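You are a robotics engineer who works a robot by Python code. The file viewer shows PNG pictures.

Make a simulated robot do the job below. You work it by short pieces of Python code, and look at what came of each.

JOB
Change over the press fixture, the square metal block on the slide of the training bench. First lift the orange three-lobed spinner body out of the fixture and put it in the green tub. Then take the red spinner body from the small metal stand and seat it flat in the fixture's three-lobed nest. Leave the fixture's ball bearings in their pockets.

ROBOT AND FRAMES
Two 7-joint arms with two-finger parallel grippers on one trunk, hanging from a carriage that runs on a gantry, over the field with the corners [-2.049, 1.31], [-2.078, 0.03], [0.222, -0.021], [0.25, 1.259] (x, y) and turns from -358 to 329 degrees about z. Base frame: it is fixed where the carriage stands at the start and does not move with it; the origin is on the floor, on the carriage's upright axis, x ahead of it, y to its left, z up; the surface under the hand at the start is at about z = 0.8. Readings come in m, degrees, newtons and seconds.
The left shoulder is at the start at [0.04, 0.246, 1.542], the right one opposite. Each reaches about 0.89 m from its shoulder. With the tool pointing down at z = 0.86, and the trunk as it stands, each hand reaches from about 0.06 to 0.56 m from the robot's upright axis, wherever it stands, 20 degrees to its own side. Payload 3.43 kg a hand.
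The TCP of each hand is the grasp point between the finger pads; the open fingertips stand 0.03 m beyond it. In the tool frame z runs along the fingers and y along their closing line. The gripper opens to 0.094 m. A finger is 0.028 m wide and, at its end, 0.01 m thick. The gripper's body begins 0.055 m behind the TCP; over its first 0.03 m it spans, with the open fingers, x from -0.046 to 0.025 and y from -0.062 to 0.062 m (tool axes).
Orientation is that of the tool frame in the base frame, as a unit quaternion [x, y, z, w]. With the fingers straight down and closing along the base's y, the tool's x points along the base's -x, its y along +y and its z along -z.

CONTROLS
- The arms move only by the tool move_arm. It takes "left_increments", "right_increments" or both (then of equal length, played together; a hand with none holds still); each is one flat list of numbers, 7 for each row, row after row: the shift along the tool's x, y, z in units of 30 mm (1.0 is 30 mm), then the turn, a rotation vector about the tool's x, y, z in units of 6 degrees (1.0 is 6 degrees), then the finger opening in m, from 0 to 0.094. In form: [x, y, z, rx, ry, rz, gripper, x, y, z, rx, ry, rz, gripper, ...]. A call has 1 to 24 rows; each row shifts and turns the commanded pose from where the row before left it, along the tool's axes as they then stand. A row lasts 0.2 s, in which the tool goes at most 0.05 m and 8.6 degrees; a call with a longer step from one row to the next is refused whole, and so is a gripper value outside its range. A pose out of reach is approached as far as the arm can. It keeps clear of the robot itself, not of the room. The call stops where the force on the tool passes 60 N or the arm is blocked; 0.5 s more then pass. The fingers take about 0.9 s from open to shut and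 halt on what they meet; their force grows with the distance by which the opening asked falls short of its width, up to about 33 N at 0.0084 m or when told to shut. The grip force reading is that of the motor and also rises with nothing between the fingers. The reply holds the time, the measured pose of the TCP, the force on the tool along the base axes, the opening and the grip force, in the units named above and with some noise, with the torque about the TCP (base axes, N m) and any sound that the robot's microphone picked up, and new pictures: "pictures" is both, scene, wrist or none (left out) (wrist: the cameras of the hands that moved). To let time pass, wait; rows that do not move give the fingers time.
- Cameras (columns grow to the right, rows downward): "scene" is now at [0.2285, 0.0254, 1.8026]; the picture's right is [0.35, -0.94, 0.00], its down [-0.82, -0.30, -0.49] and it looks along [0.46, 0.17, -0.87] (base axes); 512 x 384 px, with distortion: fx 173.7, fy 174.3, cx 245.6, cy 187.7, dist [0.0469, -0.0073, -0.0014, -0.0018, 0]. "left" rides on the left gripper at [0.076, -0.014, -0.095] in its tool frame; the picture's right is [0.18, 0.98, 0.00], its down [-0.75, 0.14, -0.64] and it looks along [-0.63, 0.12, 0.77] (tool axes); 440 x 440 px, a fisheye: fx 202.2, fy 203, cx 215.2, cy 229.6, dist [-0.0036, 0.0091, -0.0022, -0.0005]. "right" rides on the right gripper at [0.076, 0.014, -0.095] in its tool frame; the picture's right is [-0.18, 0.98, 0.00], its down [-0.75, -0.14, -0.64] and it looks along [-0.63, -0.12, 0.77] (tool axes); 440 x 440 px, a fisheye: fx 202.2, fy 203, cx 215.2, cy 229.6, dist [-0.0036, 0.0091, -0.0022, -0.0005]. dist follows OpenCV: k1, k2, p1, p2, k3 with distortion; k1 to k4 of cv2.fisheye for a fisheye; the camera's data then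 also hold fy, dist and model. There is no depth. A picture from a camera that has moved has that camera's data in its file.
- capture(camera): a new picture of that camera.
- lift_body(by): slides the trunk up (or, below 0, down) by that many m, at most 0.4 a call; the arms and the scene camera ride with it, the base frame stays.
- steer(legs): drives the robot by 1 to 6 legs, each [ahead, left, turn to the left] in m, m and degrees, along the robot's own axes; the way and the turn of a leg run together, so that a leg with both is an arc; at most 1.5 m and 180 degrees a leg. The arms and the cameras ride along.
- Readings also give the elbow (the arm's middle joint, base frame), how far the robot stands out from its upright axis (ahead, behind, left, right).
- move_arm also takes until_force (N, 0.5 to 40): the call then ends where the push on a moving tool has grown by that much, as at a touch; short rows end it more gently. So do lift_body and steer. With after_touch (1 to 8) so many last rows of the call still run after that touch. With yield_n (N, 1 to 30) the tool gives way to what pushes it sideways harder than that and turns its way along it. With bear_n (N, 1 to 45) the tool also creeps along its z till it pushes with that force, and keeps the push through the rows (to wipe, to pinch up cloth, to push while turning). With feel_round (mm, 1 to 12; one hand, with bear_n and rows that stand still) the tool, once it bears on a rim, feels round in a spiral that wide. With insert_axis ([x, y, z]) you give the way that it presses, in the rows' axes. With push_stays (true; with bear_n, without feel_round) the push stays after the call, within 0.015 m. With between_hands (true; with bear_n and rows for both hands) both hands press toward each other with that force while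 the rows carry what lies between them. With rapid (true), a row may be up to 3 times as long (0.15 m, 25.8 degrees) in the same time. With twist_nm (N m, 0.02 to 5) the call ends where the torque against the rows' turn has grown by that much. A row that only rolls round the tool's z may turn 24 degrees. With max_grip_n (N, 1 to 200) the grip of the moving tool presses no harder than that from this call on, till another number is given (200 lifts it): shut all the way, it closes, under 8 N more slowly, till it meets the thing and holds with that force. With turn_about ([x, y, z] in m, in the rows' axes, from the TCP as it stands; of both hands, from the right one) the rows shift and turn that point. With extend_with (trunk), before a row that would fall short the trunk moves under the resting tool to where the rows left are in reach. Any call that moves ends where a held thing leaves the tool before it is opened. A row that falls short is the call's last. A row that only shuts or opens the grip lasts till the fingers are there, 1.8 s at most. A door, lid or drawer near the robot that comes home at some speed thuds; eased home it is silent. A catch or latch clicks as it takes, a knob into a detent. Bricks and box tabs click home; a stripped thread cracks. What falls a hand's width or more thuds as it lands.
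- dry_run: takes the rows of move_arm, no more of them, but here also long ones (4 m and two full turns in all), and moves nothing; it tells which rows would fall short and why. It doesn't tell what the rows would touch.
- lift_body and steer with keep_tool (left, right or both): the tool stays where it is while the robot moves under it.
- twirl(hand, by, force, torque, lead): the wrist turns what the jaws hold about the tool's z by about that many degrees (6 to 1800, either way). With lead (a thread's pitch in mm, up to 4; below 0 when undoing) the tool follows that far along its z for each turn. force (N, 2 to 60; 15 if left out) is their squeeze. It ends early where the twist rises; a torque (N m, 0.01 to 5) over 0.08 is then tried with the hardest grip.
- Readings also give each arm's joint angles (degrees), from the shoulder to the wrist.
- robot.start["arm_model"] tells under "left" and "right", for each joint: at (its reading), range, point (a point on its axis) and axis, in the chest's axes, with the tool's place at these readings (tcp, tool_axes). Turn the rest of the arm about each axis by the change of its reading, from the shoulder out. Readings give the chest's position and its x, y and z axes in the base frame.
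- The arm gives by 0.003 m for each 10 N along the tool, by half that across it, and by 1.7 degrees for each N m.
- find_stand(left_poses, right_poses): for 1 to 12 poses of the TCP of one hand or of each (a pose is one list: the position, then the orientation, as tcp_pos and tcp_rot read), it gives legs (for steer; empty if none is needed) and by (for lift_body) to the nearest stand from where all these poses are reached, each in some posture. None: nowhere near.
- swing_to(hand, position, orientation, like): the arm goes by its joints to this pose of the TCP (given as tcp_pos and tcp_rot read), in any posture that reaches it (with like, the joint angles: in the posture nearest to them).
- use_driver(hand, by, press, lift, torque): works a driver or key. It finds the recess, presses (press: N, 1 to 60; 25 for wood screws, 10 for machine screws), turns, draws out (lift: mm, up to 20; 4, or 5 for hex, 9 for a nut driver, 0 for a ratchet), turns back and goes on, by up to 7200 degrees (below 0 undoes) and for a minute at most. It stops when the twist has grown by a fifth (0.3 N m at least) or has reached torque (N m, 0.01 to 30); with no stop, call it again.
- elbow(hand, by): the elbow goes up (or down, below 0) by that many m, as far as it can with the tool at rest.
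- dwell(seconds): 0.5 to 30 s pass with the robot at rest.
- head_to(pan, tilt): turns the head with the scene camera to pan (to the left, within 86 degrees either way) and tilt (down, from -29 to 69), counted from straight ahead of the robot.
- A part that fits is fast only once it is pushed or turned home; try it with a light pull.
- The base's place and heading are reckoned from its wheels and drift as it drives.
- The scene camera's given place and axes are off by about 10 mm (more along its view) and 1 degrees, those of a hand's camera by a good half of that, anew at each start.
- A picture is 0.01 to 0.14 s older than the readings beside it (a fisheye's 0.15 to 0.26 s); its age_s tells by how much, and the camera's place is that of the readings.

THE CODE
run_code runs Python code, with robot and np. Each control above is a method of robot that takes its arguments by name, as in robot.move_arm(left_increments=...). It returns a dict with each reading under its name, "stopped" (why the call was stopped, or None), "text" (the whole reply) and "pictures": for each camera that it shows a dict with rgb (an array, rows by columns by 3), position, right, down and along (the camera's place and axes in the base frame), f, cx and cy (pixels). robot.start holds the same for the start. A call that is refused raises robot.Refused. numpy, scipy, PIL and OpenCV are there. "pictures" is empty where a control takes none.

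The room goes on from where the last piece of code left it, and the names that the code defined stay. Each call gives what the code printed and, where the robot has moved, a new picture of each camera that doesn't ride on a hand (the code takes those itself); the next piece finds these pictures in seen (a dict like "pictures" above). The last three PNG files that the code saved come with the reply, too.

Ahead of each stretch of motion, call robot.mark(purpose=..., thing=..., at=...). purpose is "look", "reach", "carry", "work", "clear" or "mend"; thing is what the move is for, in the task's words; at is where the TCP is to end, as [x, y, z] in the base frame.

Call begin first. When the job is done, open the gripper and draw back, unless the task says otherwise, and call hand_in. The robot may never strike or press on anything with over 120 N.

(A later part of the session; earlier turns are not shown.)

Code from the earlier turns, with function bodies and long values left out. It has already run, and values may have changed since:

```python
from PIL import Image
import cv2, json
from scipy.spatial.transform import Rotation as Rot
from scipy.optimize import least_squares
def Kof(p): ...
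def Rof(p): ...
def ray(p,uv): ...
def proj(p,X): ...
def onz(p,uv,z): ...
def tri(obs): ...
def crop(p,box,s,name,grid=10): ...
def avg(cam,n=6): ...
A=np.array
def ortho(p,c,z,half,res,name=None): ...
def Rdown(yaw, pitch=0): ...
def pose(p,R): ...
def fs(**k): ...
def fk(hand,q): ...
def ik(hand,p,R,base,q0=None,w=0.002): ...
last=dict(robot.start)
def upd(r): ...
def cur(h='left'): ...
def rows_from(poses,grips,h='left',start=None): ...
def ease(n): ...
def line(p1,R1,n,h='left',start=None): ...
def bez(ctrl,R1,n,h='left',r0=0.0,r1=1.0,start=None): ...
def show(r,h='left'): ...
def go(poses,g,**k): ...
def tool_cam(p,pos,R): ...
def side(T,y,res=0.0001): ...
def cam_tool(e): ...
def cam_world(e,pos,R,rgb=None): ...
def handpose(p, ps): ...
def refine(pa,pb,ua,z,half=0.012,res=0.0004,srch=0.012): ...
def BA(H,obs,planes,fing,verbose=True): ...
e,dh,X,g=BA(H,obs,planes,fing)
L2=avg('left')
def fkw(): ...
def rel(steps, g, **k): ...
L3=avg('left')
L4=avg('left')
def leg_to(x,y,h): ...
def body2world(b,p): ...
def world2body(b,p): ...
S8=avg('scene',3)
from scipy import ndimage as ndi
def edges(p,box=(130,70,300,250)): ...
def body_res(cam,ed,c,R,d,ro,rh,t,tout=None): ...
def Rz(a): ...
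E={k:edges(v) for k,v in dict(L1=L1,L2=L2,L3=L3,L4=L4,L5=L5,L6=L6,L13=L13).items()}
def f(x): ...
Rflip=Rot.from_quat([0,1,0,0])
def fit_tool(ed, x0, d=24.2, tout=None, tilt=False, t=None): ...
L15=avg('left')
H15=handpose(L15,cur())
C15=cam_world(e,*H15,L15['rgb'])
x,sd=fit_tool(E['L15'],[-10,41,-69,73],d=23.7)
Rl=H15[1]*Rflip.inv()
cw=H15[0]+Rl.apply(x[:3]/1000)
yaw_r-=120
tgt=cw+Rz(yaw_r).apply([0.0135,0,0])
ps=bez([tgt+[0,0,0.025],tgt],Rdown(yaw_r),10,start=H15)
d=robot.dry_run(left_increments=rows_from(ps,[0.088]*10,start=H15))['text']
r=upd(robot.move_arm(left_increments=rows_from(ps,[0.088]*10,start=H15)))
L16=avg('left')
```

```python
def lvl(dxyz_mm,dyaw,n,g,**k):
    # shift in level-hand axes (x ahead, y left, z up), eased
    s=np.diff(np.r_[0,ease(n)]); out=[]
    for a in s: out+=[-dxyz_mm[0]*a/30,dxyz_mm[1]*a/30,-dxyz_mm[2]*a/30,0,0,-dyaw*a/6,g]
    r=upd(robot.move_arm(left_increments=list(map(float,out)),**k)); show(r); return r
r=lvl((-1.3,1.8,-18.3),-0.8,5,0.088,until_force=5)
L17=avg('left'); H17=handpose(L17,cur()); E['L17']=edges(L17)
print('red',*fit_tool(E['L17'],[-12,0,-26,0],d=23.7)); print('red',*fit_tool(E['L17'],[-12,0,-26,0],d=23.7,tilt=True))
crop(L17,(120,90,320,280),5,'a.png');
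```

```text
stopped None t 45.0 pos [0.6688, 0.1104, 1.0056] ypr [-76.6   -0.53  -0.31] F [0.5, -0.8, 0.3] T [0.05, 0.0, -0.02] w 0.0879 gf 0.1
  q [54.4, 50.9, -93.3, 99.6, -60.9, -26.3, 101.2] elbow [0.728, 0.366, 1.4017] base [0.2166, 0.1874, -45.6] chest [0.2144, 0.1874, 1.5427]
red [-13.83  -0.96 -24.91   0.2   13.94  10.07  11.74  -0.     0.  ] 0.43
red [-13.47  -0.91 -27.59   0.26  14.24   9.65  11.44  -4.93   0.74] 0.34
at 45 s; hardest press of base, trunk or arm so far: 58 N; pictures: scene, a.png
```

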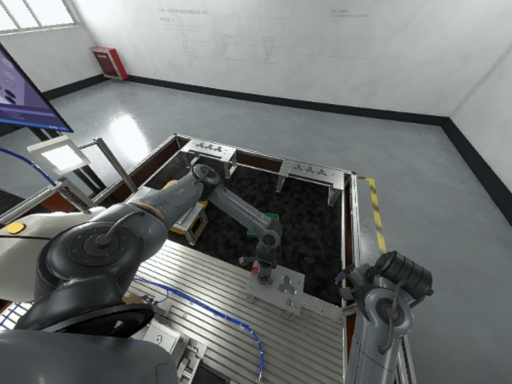

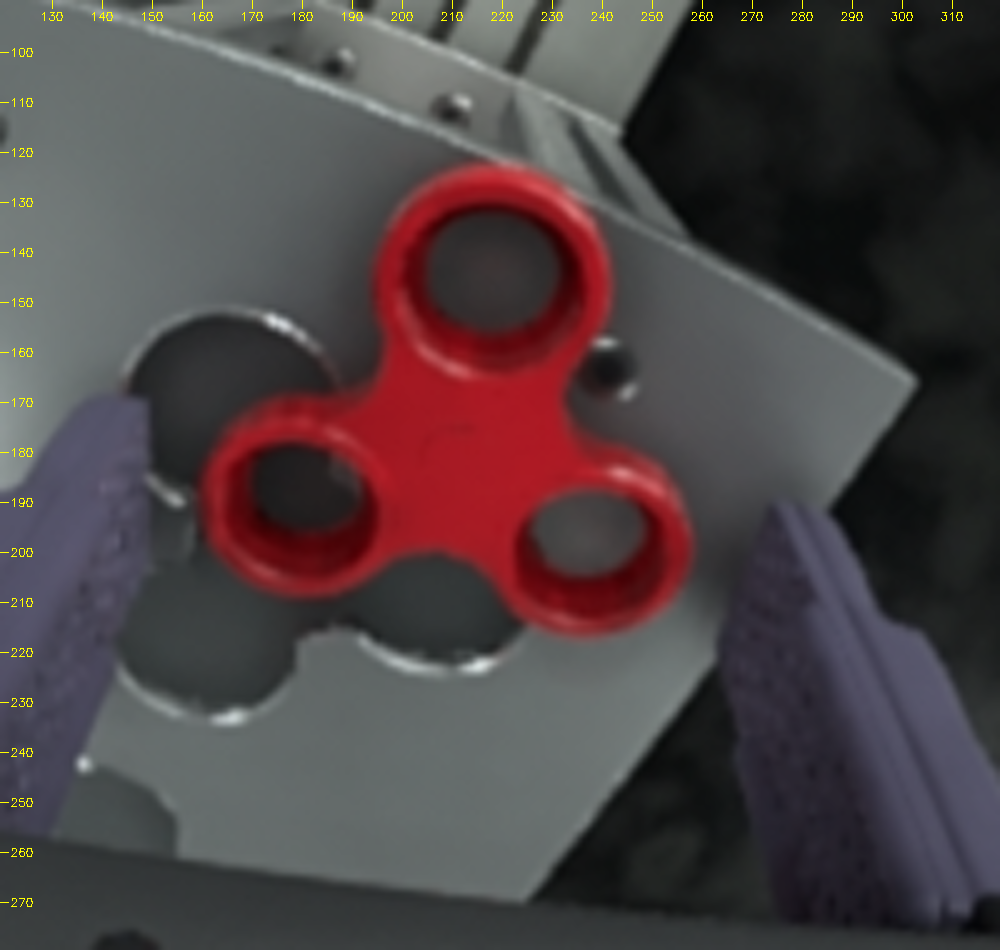

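```python
r=lvl((0,-0.4,0),0,1,0.0,max_grip_n=20)
assert 0.066<r['left_gripper_width']<0.074
robot.mark(purpose='carry',thing='red spinner body',at=[0.296,0.403,1.001])
r=lvl((0,0,70),0,7,0.0)
L18=avg('left'); E['L18']=edges(L18)
print('red',*fit_tool(E['L18'],[-12,0,-26,0],d=23.7)); print('red',*fit_tool(E['L18'],[-12,0,-26,0],d=23.7,tilt=True))
crop(L18,(120,90,320,280),5,'a.png')
Bt=(-0.02,0.0,-12); b=last['robot x, y, heading']; leg=leg_to(*Bt)
pts={k:world2body(b,last[k]) for k in('left_elbow','left_tcp_pos','right_tcp_pos','right_elbow')}; pts['lsh']=A([0.04,0.246,1.54])
for s in np.linspace(0,1,6):
    th=np.radians(leg[2])*s; d=Rot.from_euler('z',np.radians(b[2])+th/2).apply([leg[0]*s,leg[1]*s,0])*np.sinc(th/2/np.pi)
    bb=(b[0]+d[0],b[1]+d[1],b[2]+leg[2]*s); print(np.round(bb,3),{k:body2world(bb,v).round(2).tolist() for k,v in pts.items()})
q=last['left_joint angles']; p0=body2world(Bt,pts['left_tcp_pos'])
for s in np.linspace(0,1,6):
    o=ik('left',p0*(1-s)+A([0.296,0.403,1.04])*s,Rdown(-43+s*46),(Bt[0],Bt[1],1.542,Bt[2]),q); q=o[0]; print(o)
```

```text
stopped None t 46.2 pos [0.6683, 0.1103, 1.0056] ypr [-76.51  -0.48  -0.06] F [0.4, -0.3, -0.2] T [0.0, -0.02, 0.01] w 0.0697 gf 16.6
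  q [54.4, 50.9, -93.3, 99.7, -60.9, -26.4, 101.3] elbow [0.728, 0.366, 1.4017] base [0.2166, 0.1874, -45.6] chest [0.2144, 0.1874, 1.5427]
stopped None t 47.9 pos [0.6704, 0.1121, 1.0763] ypr [-76.76  -0.39  -0.13] F [0.0, -0.3, 0.4] T [-0.03, 0.05, 0.0] w 0.0697 gf 20.2
  q [59.5, 55.1, -89.2, 109.6, -71.4, -24.1, 109.1] elbow [0.7367, 0.3805, 1.4282] base [0.2166, 0.1874, -45.6] chest [0.2145, 0.1874, 1.5427]
red [-13.6   -0.13 -24.97   0.66  13.93  10.15  11.37  -0.     0.  ] 0.47
red [-13.23  -0.06 -27.74   0.46  14.24   9.71  11.56  -5.95   0.8 ] 0.34
[  0.217   0.187 -45.6  ] {'left_elbow': [0.74, 0.38, 1.43], 'left_tcp_pos': [0.67, 0.11, 1.08], 'right_tcp_pos': [0.62, -0.16, 1.23], 'right_elbow': [0.29, -0.08, 1.29], 'lsh': [0.42, 0.33, 1.54]}
[  0.161   0.162 -38.88 ] {'left_elbow': [0.66, 0.41, 1.43], 'left_tcp_pos': [0.62, 0.14, 1.08], 'right_tcp_pos': [0.6, -0.14, 1.23], 'right_elbow': [0.27, -0.1, 1.29], 'lsh': [0.35, 0.33, 1.54]}
[  0.109   0.129 -32.16 ] {'left_elbow': [0.57, 0.44, 1.43], 'left_tcp_pos': [0.57, 0.16, 1.08], 'right_tcp_pos': [0.58, -0.12, 1.23], 'right_elbow': [0.24, -0.12, 1.29], 'lsh': [0.27, 0.32, 1.54]}
[  0.061   0.091 -25.44 ] {'left_elbow': [0.48, 0.45, 1.43], 'left_tcp_pos': [0.51, 0.18, 1.08], 'right_tcp_pos': [0.56, -0.1, 1.23], 'right_elbow': [0.22, -0.14, 1.29], 'lsh': [0.2, 0.3, 1.54]}
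[  0.018   0.048 -18.72 ] {'left_elbow': [0.39, 0.46, 1.43], 'left_tcp_pos': [0.46, 0.19, 1.08], 'right_tcp_pos': [0.54, -0.08, 1.23], 'right_elbow': [0.21, -0.16, 1.29], 'lsh': [0.13, 0.27, 1.54]}
[ -0.02   0.   -12.  ] {'left_elbow': [0.31, 0.45, 1.43], 'left_tcp_pos': [0.4, 0.19, 1.08], 'right_tcp_pos': [0.51, -0.07, 1.23], 'right_elbow': [0.19, -0.19, 1.29], 'lsh': [0.07, 0.23, 1.54]}
(array([ 59.6,  54.7, -89.3, 109.3, -72. , -24.2, 109.7]), np.float64(0.0), np.float64(0.0), [[0.07, 0.233, 1.542], [0.311, 0.445, 1.43], [0.4, 0.188, 1.266]])
(array([ 56.6,  62.3, -89.6, 113. , -67.7, -25.1, 113.8]), np.float64(0.0), np.float64(0.0), [[0.07, 0.233, 1.542], [0.281, 0.479, 1.44], [0.379, 0.231, 1.259]])
(array([ 53.5,  69.7, -90.3, 115.3, -62.3, -25.3, 116.7]), np.float64(0.0), np.float64(0.0), [[0.07, 0.233, 1.542], [0.249, 0.508, 1.455], [0.358, 0.274, 1.252]])
(array([ 50.4,  76.8, -91.6, 116.5, -56. , -24.6, 118.8]), np.float64(0.0), np.float64(0.0), [[0.07, 0.233, 1.542], [0.218, 0.531, 1.473], [0.337, 0.317, 1.245]])
(array([ 47.5,  83.1, -93.5, 116.4, -49. , -22.9, 120.5]), np.float64(0.0), np.float64(0.0), [[0.07, 0.233, 1.542], [0.19, 0.547, 1.492], [0.317, 0.36, 1.237]])
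(array([ 44.8,  88.5, -95.9, 115. , -42. , -20.2, 122.5]), np.float64(0.0), np.float64(0.0), [[0.07, 0.233, 1.542], [0.166, 0.558, 1.511], [0.296, 0.403, 1.23]])
at 48 s; hardest press of base, trunk or arm so far: 58 N; pictures: scene, a.png
```

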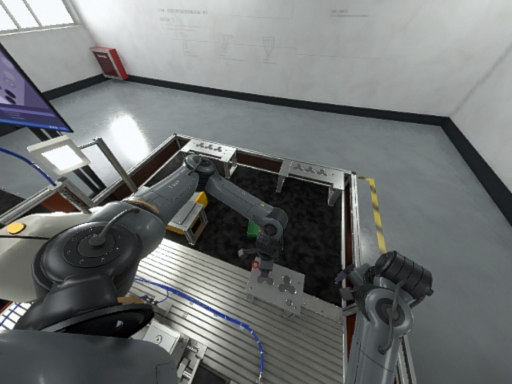

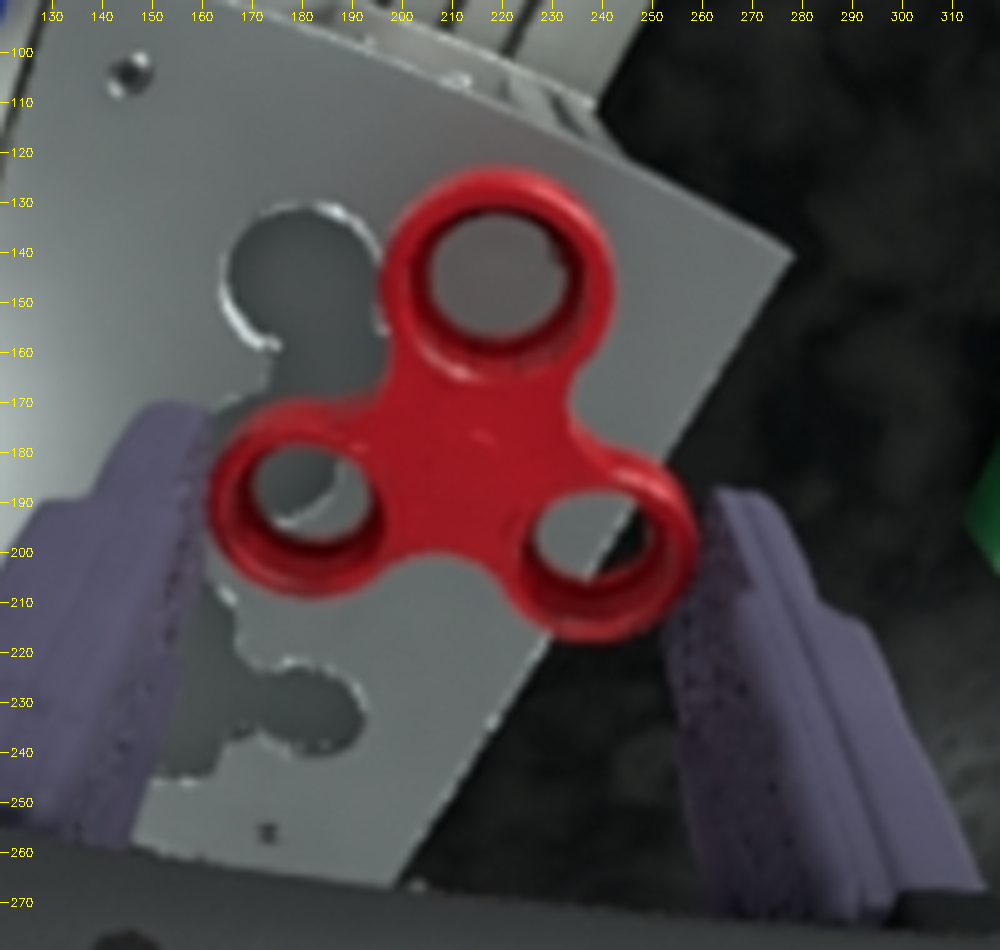

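```python
Bt=(-0.04,0.0,-16)
r=upd(robot.steer(legs=[leg_to(*Bt)])); show(r)
assert r['stopped'] is None
L19=avg('left'); H19=handpose(L19,cur()); C19=cam_world(e,*H19,L19['rgb'])
crop(L19,(0,0,440,440),2.2,'a.png',20)
ps=bez([(0.33,0.32,1.08),(0.296,0.403,1.075),(0.296,0.403,1.035)],Rdown(2.3),13,r1=0.85)
print(robot.dry_run(left_increments=rows_from(ps+[(A((0.296,0.403,1.0)),Rdown(2.3))],[0.0]*14))['text'])
S9=avg('scene',3); crop(S9,(150,170,330,300),6,'b.png'); print(onz(S8,[(200,258)],0.97))
print(proj(S9,onz(S8,[(200,258)],0.97)))
```

```text
stopped None t 50.1 pos [0.3935, 0.1627, 1.0763] ypr [-47.28  -0.41  -0.07] F [0.2, 0.5, -1.0] T [0.0, 0.01, -0.03] w 0.0697 gf 20.4
  q [59.5, 55.0, -89.2, 109.4, -71.4, -24.1, 109.2] elbow [0.3192, 0.427, 1.4298] base [-0.0395, 0.0061, -15.9] chest [-0.0402, 0.0067, 1.5417]
every row is in reach
[[0.2857 0.406  0.97  ]]
[[212.9081 248.5862]]
at 50 s; hardest press of base, trunk or arm so far: 58 N; pictures: scene, a.png, b.png
```

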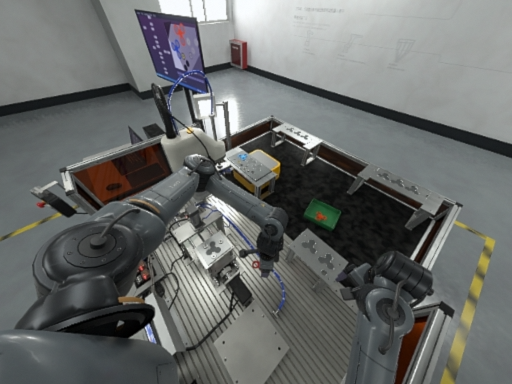

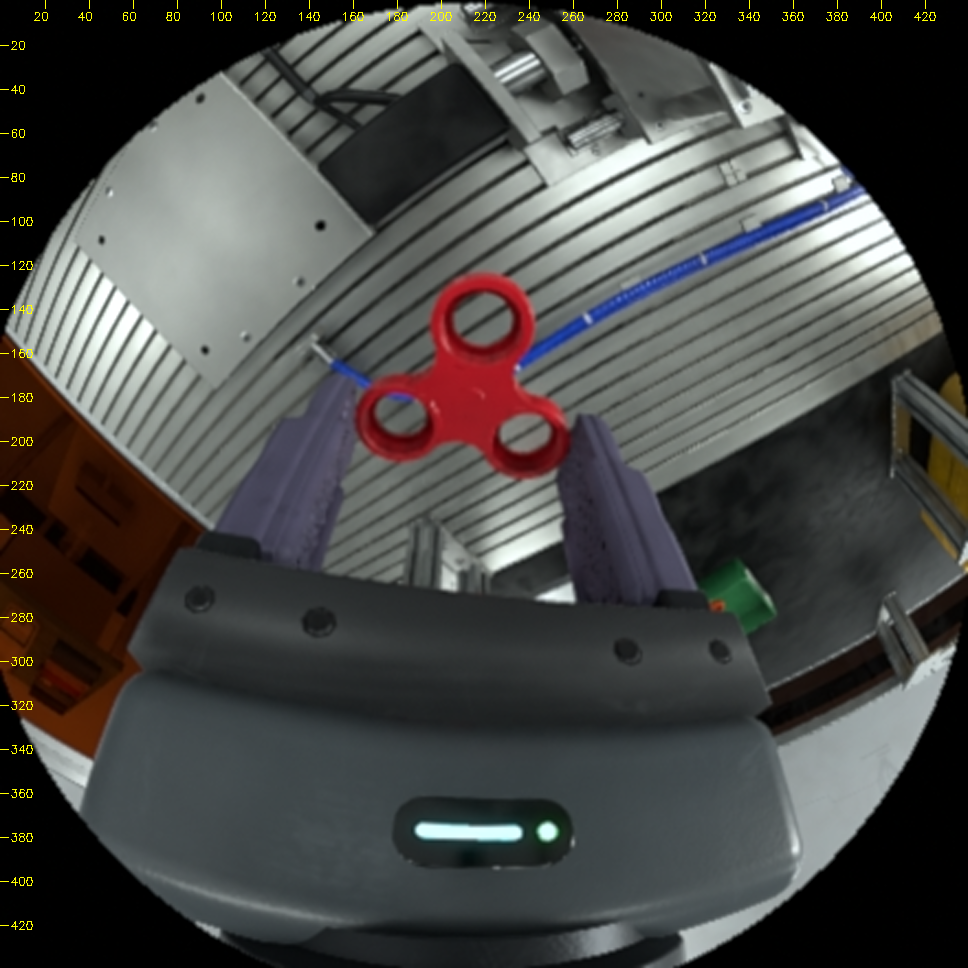

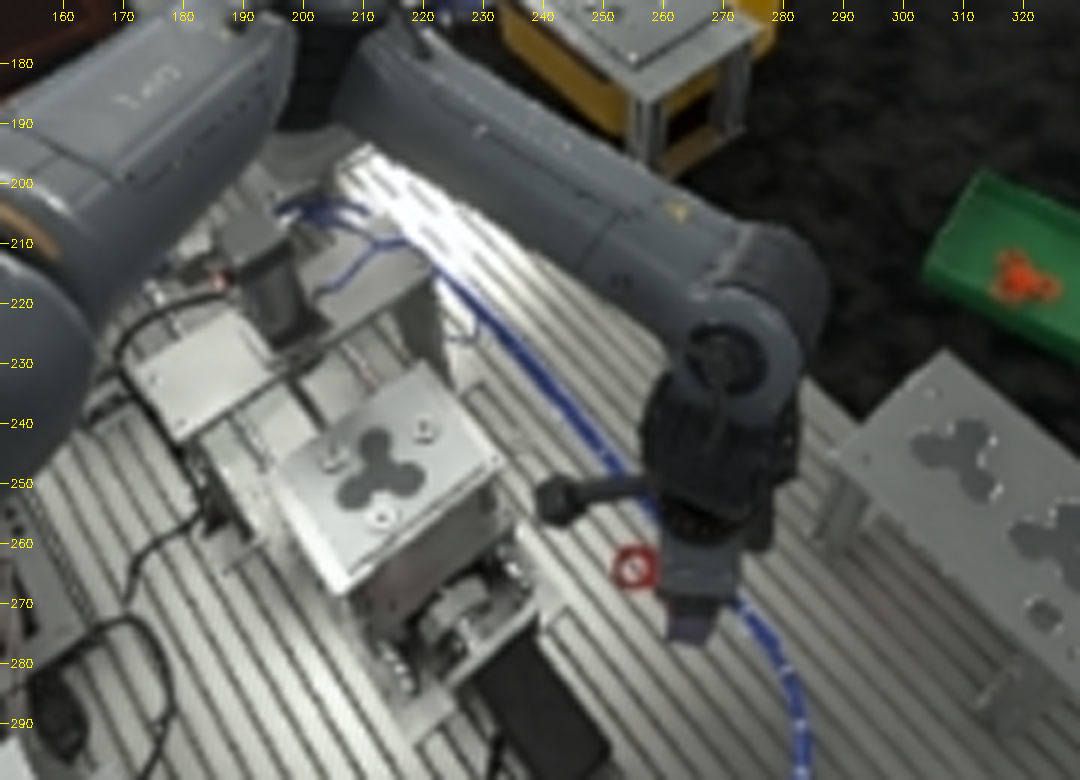

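```python
ps=bez([(0.33,0.32,1.08),(0.296,0.403,1.075),(0.296,0.403,1.025)],Rdown(2.3),13,r1=0.85)
r=go(ps,0.0)
L20=avg('left',8); H20=handpose(L20,cur()); E['L20']=edges(L20); print(H20[0],fkw())
print('red',*fit_tool(E['L20'],[-12,0,-26,0],d=23.7))
crop(L20,(130,60,330,270),5,'a.png');crop(L2,(130,60,330,270),5,'b.png');
```

```text
stopped None t 53.1 pos [0.2963, 0.4038, 1.024] ypr [ 2.29  0.23 -0.11] F [-0.5, 0.1, 0.7] T [0.04, 0.0, -0.02] w 0.0697 gf 19.3
  q [39.1, 88.8, -94.1, 112.2, -37.5, -18.8, 122.4] elbow [0.1789, 0.55, 1.5086] base [-0.04, 0.0058, -15.9] chest [-0.0417, 0.0051, 1.5421]
[0.2947 0.4037 1.0244] [0.2933 0.4034 1.024 ]
red [-13.41  -0.   -25.06   0.64  13.77  10.02  11.08  -0.     0.  ] 0.44
at 53 s; hardest press of base, trunk or arm so far: 58 N; pictures: scene, a.png, b.png
```

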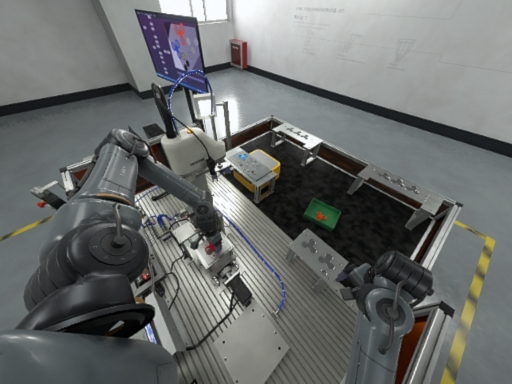

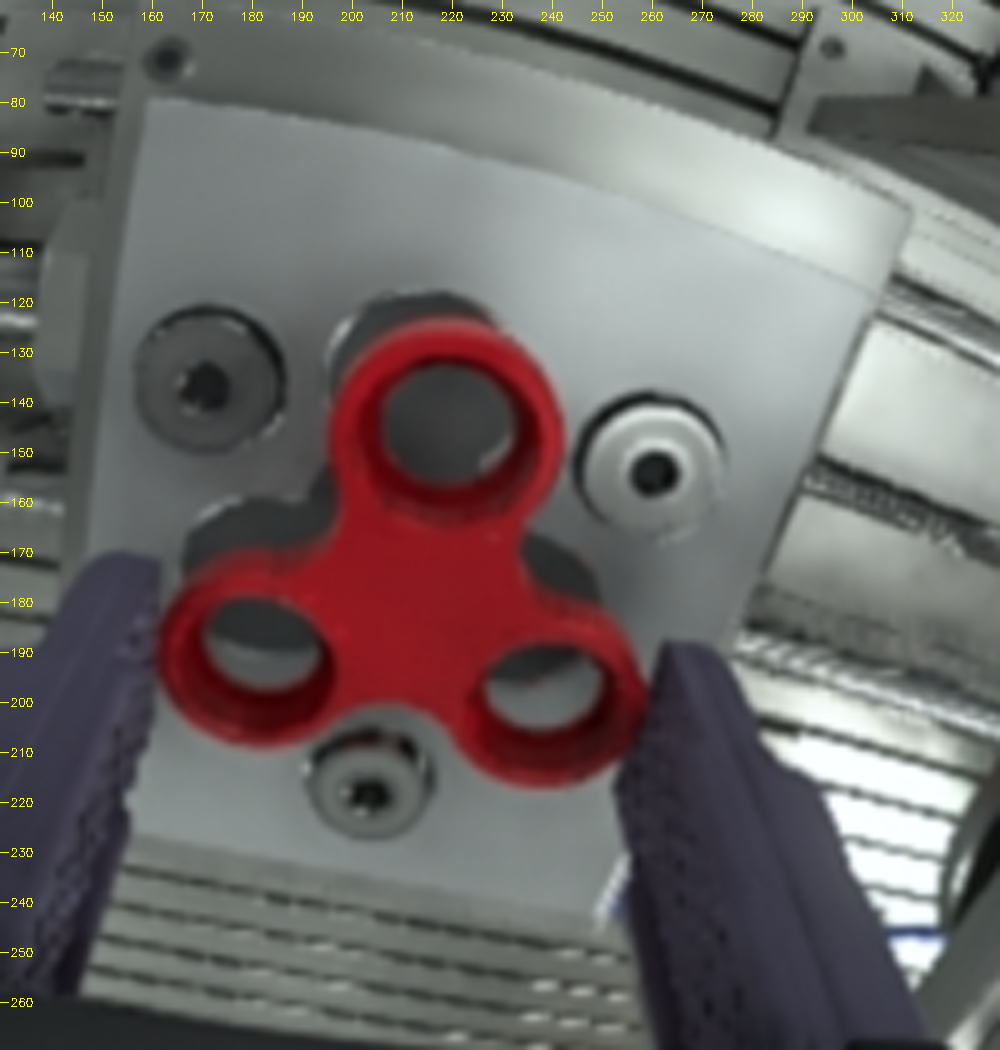

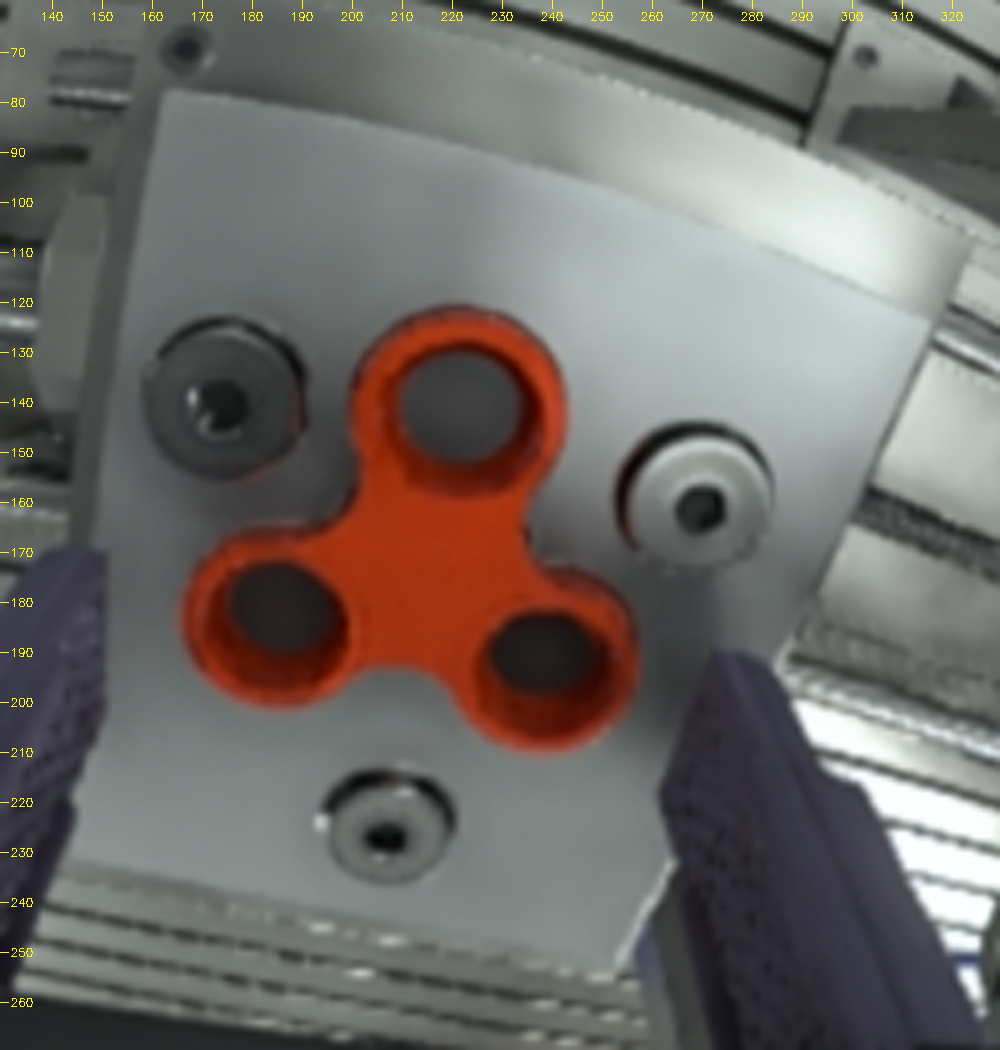

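```python
CL=cam_world(e,np.zeros(3),Rflip)
def gray(p): return ndi.gaussian_filter(p['rgb'].astype(float).mean(2),0.4)
def samp(G,Xw):
    uv=proj(CL,Xw); return ndi.map_coordinates(G,[uv[:,1],uv[:,0]],order=3,mode='nearest')
feat={'L3':[(165.9,144.3),(271.3,166.1),(203.5,236.5)],'L2':[(173.5,140.7),(269.5,161.3),(206.7,227.1)],'L20':[(170.3,136.7),(260.3,154.1),(203.5,218.5)]}
zb=-0.026
Bref=onz(CL,feat['L3'],zb); print(Bref*1000)
def relpose(uv):
    f=lambda x:(proj(CL,Rz(x[3]).apply(Bref)+x[:3]/1000)-A(uv)).ravel()
    s=least_squares(f,[0,0,-10,0]); return s.x,s.fun.round(2)
for k in feat: print(k,*relpose(feat[k]))
x20=relpose(feat['L20'])[0]
def lobes(c,yaw,d=0.0237): return A([[c[0]+d*np.cos(a),c[1]+d*np.sin(a)] for a in np.radians(A([180,-60,60])+yaw)])
def nestfit(p,x,c0=(-0.0140,-0.0007),yaw0=0.5):
    zp=-0.030+x[2]/1000; G=gray(p); rgb=p['rgb'].astype(float); red=ndi.maximum_filter(rgb[...,0]-0.5*(rgb[...,1]+rgb[...,2]),2)
    c=Rz(x[3]).apply([c0[0],c0[1],0])[:2]+x[:2]/1000; L=lobes(c,yaw0+x[3]); P=[];J=[]
    for j in range(3):
        base=np.arctan2(*(L[j]-c)[::-1])
        for a in base+np.radians(np.arange(-115,116,5)):
            rs=np.arange(0.0125,0.018,0.0001); Xw=np.c_[L[j]+rs[:,None]*[np.cos(a),np.sin(a)],np.full(len(rs),zp)]
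            v=samp(G,Xw); g_=np.gradient(v); i=g_.argmax()
            if 3<i<len(rs)-4 and g_[i]>0.9 and samp(red,Xw)[max(i-8,0):i+8].max()<14 and v.max()<150: P.append(Xw[i,:2]);J.append(j)
    P=A(P);J=A(J)
    f=lambda y:np.linalg.norm(P-lobes(y[:2]/1000,y[2],y[4]/1000)[J],axis=1)*1000-y[3]
    s=least_squares(f,[c[0]*1000,c[1]*1000,yaw0,15.3,23.7],loss='soft_l1',f_scale=0.2)
    print('pred',c*1000,yaw0+x[3],'nest',s.x,np.std(s.fun),np.bincount(J))
    return s.x,P,zp
y20,Pn,zp=nestfit(L20,x20)
im=ortho(dict(CL,rgb=L20['rgb']),(-0.005,0),zp,0.06,0.00012)
px=lambda P:(int((0.06-P[1])/0.00012),int((0.055-P[0])/0.00012))
for P_ in Pn: cv2.circle(im,px(P_),2,(0,255,0),-1)
for l in lobes(A([-0.0135,-0.0001]),0.65): cv2.circle(im,px(l),int(0.0142/0.00012),(255,255,0),1)
Image.fromarray(im).save('a.png')
```

```text
[[-34.3458 -33.1044 -26.    ]
 [-32.1239  34.7801 -26.    ]
 [ 36.2958   0.9564 -26.    ]]
L3 [ 0.  0. -0. -0.] [ 0.  0. -0.  0.  0. -0.]
L2 [  1.2814   2.4465 -13.5081  -0.1098] [ 0.14 -0.02 -0.09 -0.13 -0.06  0.19]
L20 [  1.6582  -1.4932 -25.4416   0.8317] [ 0.12  0.11  0.03 -0.18 -0.17  0.09]
pred [-12.3301  -2.3964] 1.3317401143024972 nest [-12.6905  -2.6034   1.4468  13.9912  23.8628] 0.36653063687267096 [23 33 24]
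at 53 s; hardest press of base, trunk or arm so far: 58 N; pictures: a.png
```

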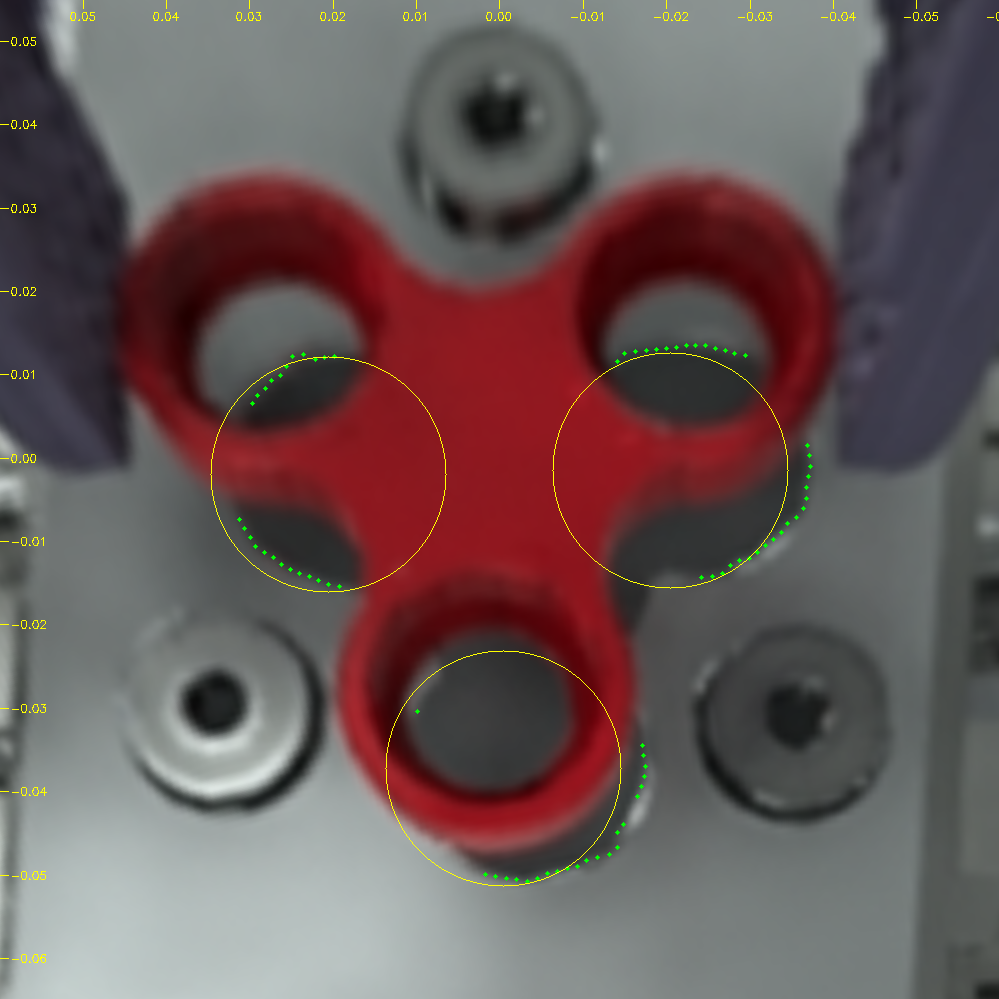

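```python
r=lvl((1.0,-2.25,-15.5),0.75,5,0.0,until_force=5)
L21=avg('left',8); E['L21']=edges(L21); print(fkw())
print('red',*fit_tool(E['L21'],[-12,0,-26,0],d=23.7))
crop(L21,(120,90,320,280),5,'a.png')
def holes(p,guess):
    G=gray(p); out=[]
    for u in guess:
        best=None; X0=onz(CL,[u],zb)[0]
        for it in range(4):
            yy,xx=np.mgrid[int(u[1])-9:int(u[1])+10,int(u[0])-9:int(u[0])+10]; rr=np.hypot(xx-u[0],yy-u[1]); v=G[yy,xx]
            bg=np.median(v[(rr>6.5)&(rr<8.5)]); w=np.clip((bg*0.85-v)/(bg*0.25),0,1)*(rr<6.5); u=A([(w*xx).sum(),(w*yy).sum()])/w.sum()
        out.append(u)
    return A(out)
print(holes(L3,feat['L3']),holes(L4,feat['L3']))
u21=holes(L21,proj(CL,Bref+[0.0005,0.0007,-0.01])); print(u21)
x21,res=relpose(u21); print(x21,res); y21,Pn,zp=nestfit(L21,x21)
```

```text
stopped None t 54.6 pos [0.2955, 0.4018, 1.0089] ypr [ 3.44  0.12 -0.11] F [0.2, 0.4, -0.1] T [-0.06, -0.05, 0.05] w 0.0697 gf 19.2
  q [38.1, 86.6, -94.6, 110.1, -35.9, -19.2, 123.2] elbow [0.1882, 0.5475, 1.4994] base [-0.04, 0.0058, -15.9] chest [-0.0417, 0.0051, 1.5421]
[0.294  0.4007 1.0095]
red [-13.61  -0.07 -24.77   0.62  13.76   9.91  11.4   -0.     0.  ] 0.44
[[167.7328 143.7871]
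 [271.6183 167.1285]
 [203.5443 236.0737]] [[167.4535 144.1622]
 [271.3768 166.4158]
 [204.8157 235.7536]]
[[172.023  142.9731]
 [270.257  164.4458]
 [206.2852 230.3462]]
[ 1.9664  2.2342 -9.7525 -0.2457] [ 0.31  0.07 -0.1  -0.36 -0.24  0.36]
pred [-12.0365   1.5943] 0.2543289315013882 nest [-8.6131  0.5531  0.1537 18.8232 25.3275] 0.08367216766736844 [0 5 5]
at 55 s; hardest press of base, trunk or arm so far: 58 N; pictures: scene, a.png
```

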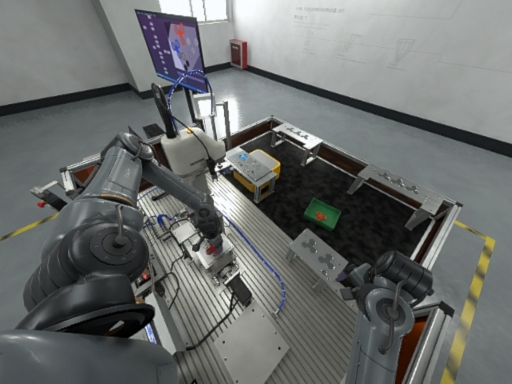

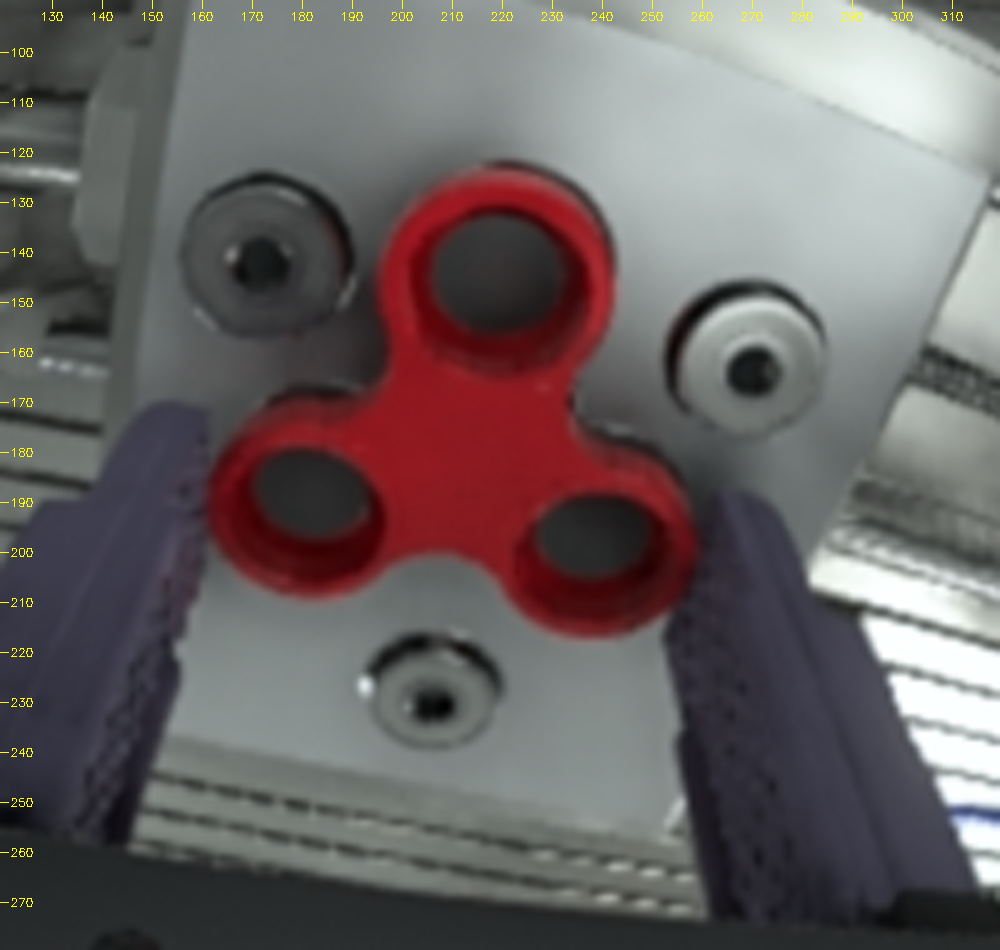

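```python
print(relpose([(171.5,142.3),(269.9,163.9),(205.9,230.5)]))
st_=[(0.4,0.45,-1.2)]*2+[(0,0,-1.2)]*9
out=[]
for s_ in st_: out+=[-s_[0]/30,s_[1]/30,-s_[2]/30,0,0,0,0.0]
r=upd(robot.move_arm(left_increments=out,until_force=5)); show(r); print(fkw())
L22=avg('left',8); E['L22']=edges(L22)
print('red',*fit_tool(E['L22'],[-12,0,-26,0],d=23.7,tout=0.006))
u22=holes(L22,proj(CL,Bref+[0.0005,0.0007,-0.003])); print(u22); print(*relpose(u22)); print('L4',*relpose(holes(L4,feat['L3'])))
crop(L22,(120,90,320,280),5,'a.png');
```

```text
(array([ 1.4907,  1.8231, -9.2674, -0.2616]), array([ 0.17,  0.19,  0.09, -0.28, -0.28,  0.1 ]))
stopped stopped in row 10 (left hand): the force on the tool changed by as much as was asked; the commanded pose now lies on the row's line, as far along as the tool got t 57.1 pos [0.2962, 0.4012, 1.0009] ypr [ 3.44  0.12 -0.11] F [0.2, -0.1, -0.4] T [-0.02, -0.02, -0.05] w 0.0697 gf 19.4
  q [37.4, 85.4, -94.7, 108.5, -34.9, -19.0, 122.7] elbow [0.1916, 0.5428, 1.4942] base [-0.04, 0.0058, -15.9] chest [-0.0417, 0.0052, 1.542]
[0.2956 0.4012 1.0007]
red [-13.84  -0.21 -24.21   0.89  13.93  10.24  12.21  -0.     0.  ] 0.4
[[168.1672 144.2656]
 [271.8065 167.8799]
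 [204.2251 236.1887]]
[ 0.8671  0.8439 -1.3149 -0.7704] [ 0.18  0.29  0.17 -0.34 -0.38  0.05]
L4 [ 0.5117  0.7831 -1.5923 -0.0009] [ 0.15  0.3   0.2  -0.31 -0.38  0.  ]
at 57 s; hardest press of base, trunk or arm so far: 58 N; pictures: scene, a.png
```

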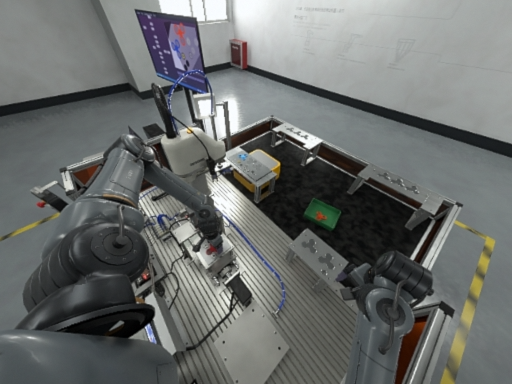

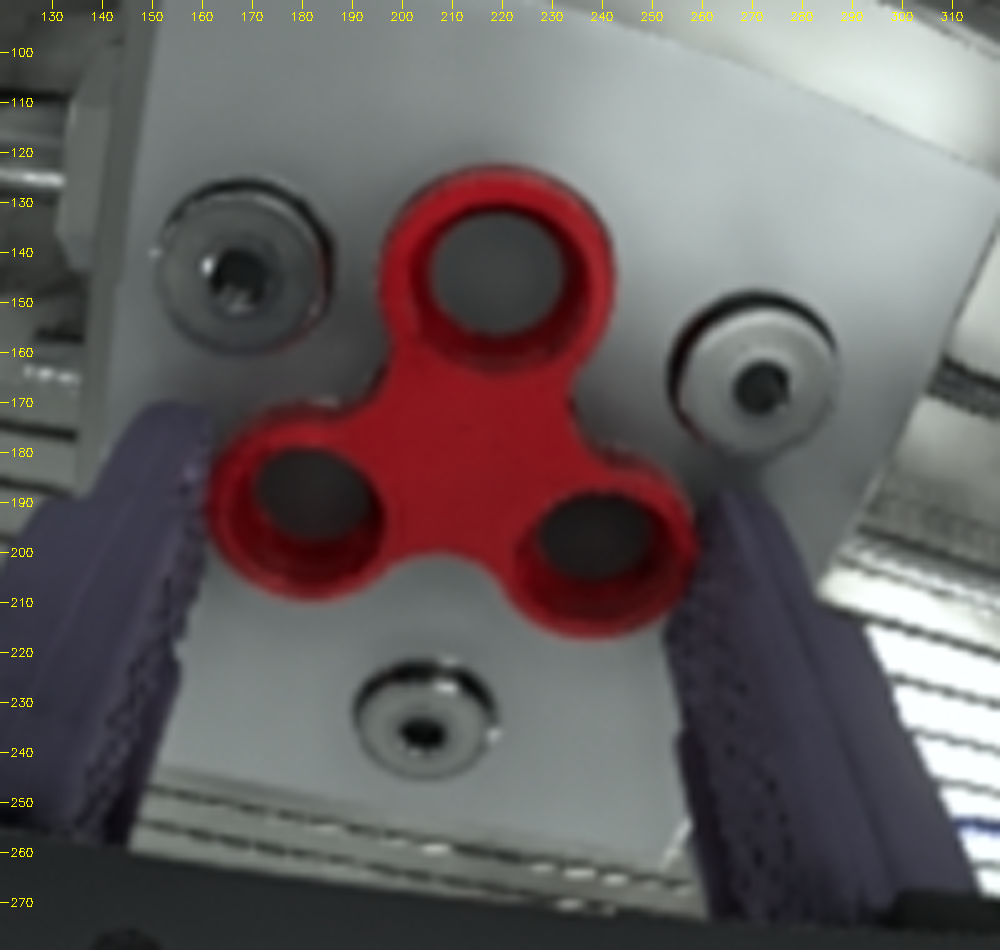

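```python
robot.mark(purpose='clear',thing='red spinner body',at=[0.31,0.36,1.15])
r=rel([(0,0,0.0004)],0.086)
L23=avg('left',8); E['L23']=edges(L23)
for k in('L23','L3','L4'): print(k,*fit_tool(E[k],[-12,0,-26,0],d=23.7,tout=0.006),*fit_tool(E[k],[-12,0,-26,0],d=23.7,tout=0.006,tilt=True))
print(*relpose(holes(L23,u22)),*relpose(holes(L3,feat['L3'])))
Image.fromarray(np.hstack([crop(L23,(140,105,300,255),5,None),crop(L3,(140,105,300,255),5,None)])).save('a.png')
```

```text
stopped None t 57.8 pos [0.2968, 0.4029, 1.0025] ypr [ 3.44  0.12 -0.11] F [-0.6, 1.1, 0.1] T [-0.02, 0.02, 0.04] w 0.086 gf 0.0
  q [37.5, 85.6, -94.6, 108.6, -35.1, -18.8, 122.7] elbow [0.192, 0.5434, 1.4953] base [-0.04, 0.0058, -15.9] chest [-0.0417, 0.0051, 1.5421]
L23 [-14.28  -1.   -26.38   0.9   14.07  10.24  11.87  -0.    -0.  ] 0.39 [-13.93  -0.76 -28.97   0.69  14.22   9.79  11.98  -5.18  -0.21] 0.26
L3 [-14.02  -1.17 -23.4   -0.34  14.12  10.13  12.04  -0.     0.  ] 0.46 [-13.45  -1.04 -26.72  -0.6   14.36   9.61  12.17  -6.61   1.13] 0.27
L4 [-14.51  -0.44 -23.53   1.41  13.97  10.14  12.02  -0.     0.  ] 0.43 [-14.07  -0.27 -26.47   1.18  14.18   9.62  11.84  -5.86   0.79] 0.29
[ 0.375   0.0388 -3.0144 -0.6678] [ 0.11 -0.04 -0.09 -0.09 -0.02  0.17] [ 0.4424  0.4518 -1.0638 -0.814 ] [ 0.02  0.14  0.12 -0.09 -0.15 -0.07]
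at 58 s; hardest press of base, trunk or arm so far: 58 N; pictures: scene, a.png
```

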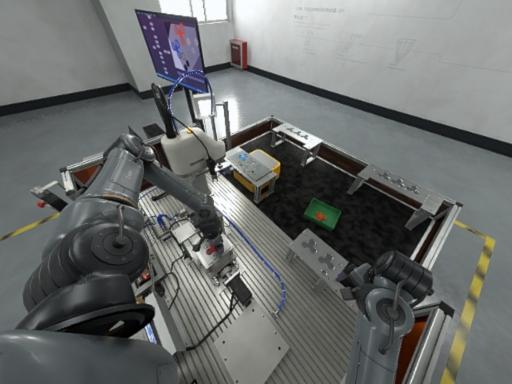

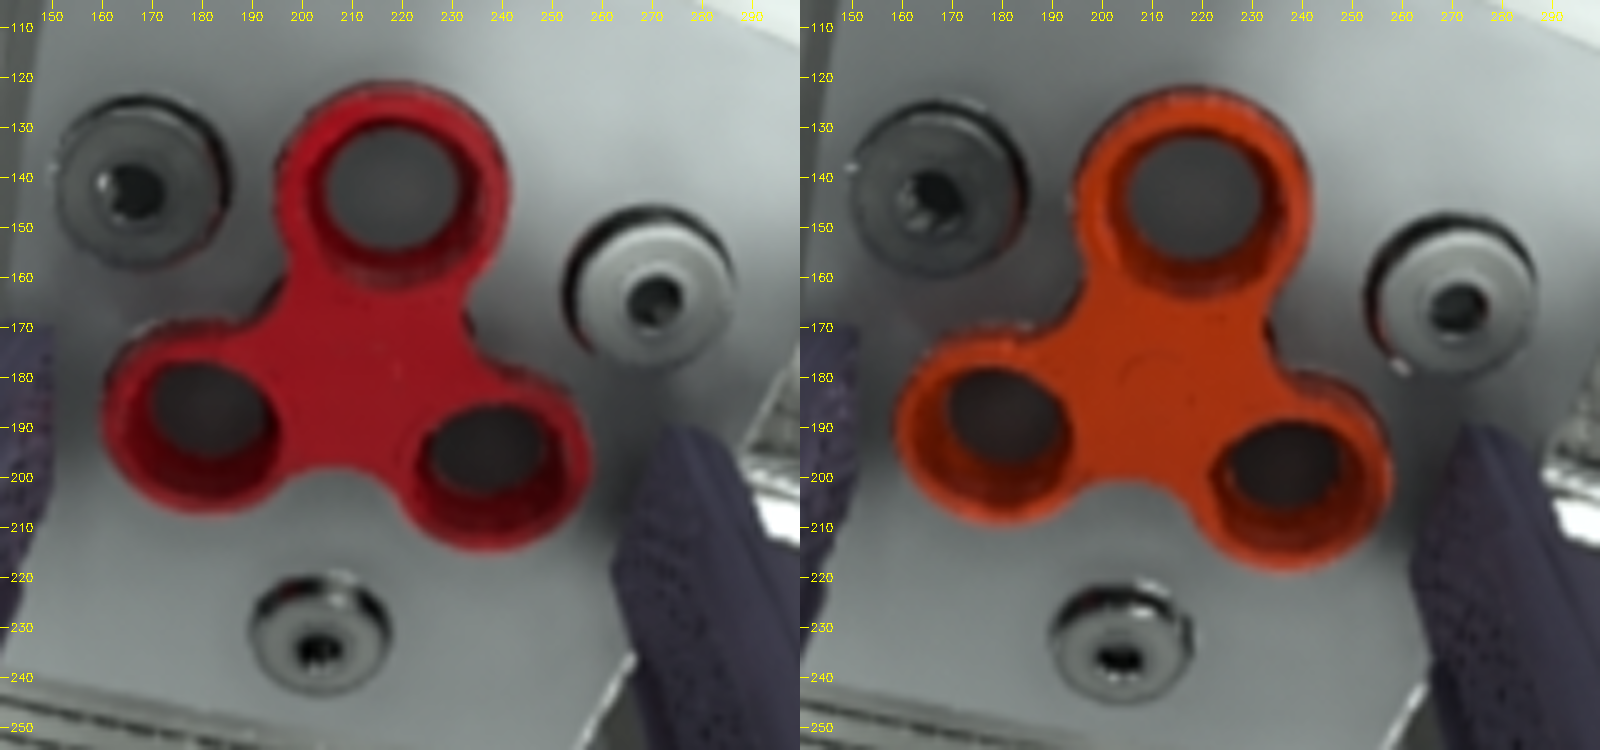

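```python
p0,R0_=cur()
ps=bez([p0+[0,0,0.07],p0+[0,0,0.11],(0.31,0.35,1.16)],R0_,9)
print(robot.dry_run(left_increments=rows_from(ps,[0.086]*9))['text'])
r=go(ps,0.086)
L24=avg('left');S10=avg('scene')
crop(L24,(0,0,440,440),2.4,'a.png',0);crop(S10,(110,50,380,300),4.5,'b.png',0);
```

```text
every row is in reach
stopped None t 59.9 pos [0.3107, 0.3492, 1.1589] ypr [ 3.44  0.12 -0.11] F [0.6, 0.0, -0.4] T [0.0, -0.01, 0.04] w 0.086 gf 0.1
  q [47.6, 96.0, -77.7, 131.6, -64.3, -16.1, 141.9] elbow [0.1595, 0.5555, 1.5502] base [-0.04, 0.0058, -15.9] chest [-0.0416, 0.0051, 1.5421]
at 60 s; hardest press of base, trunk or arm so far: 58 N; pictures: scene, a.png, b.png
```

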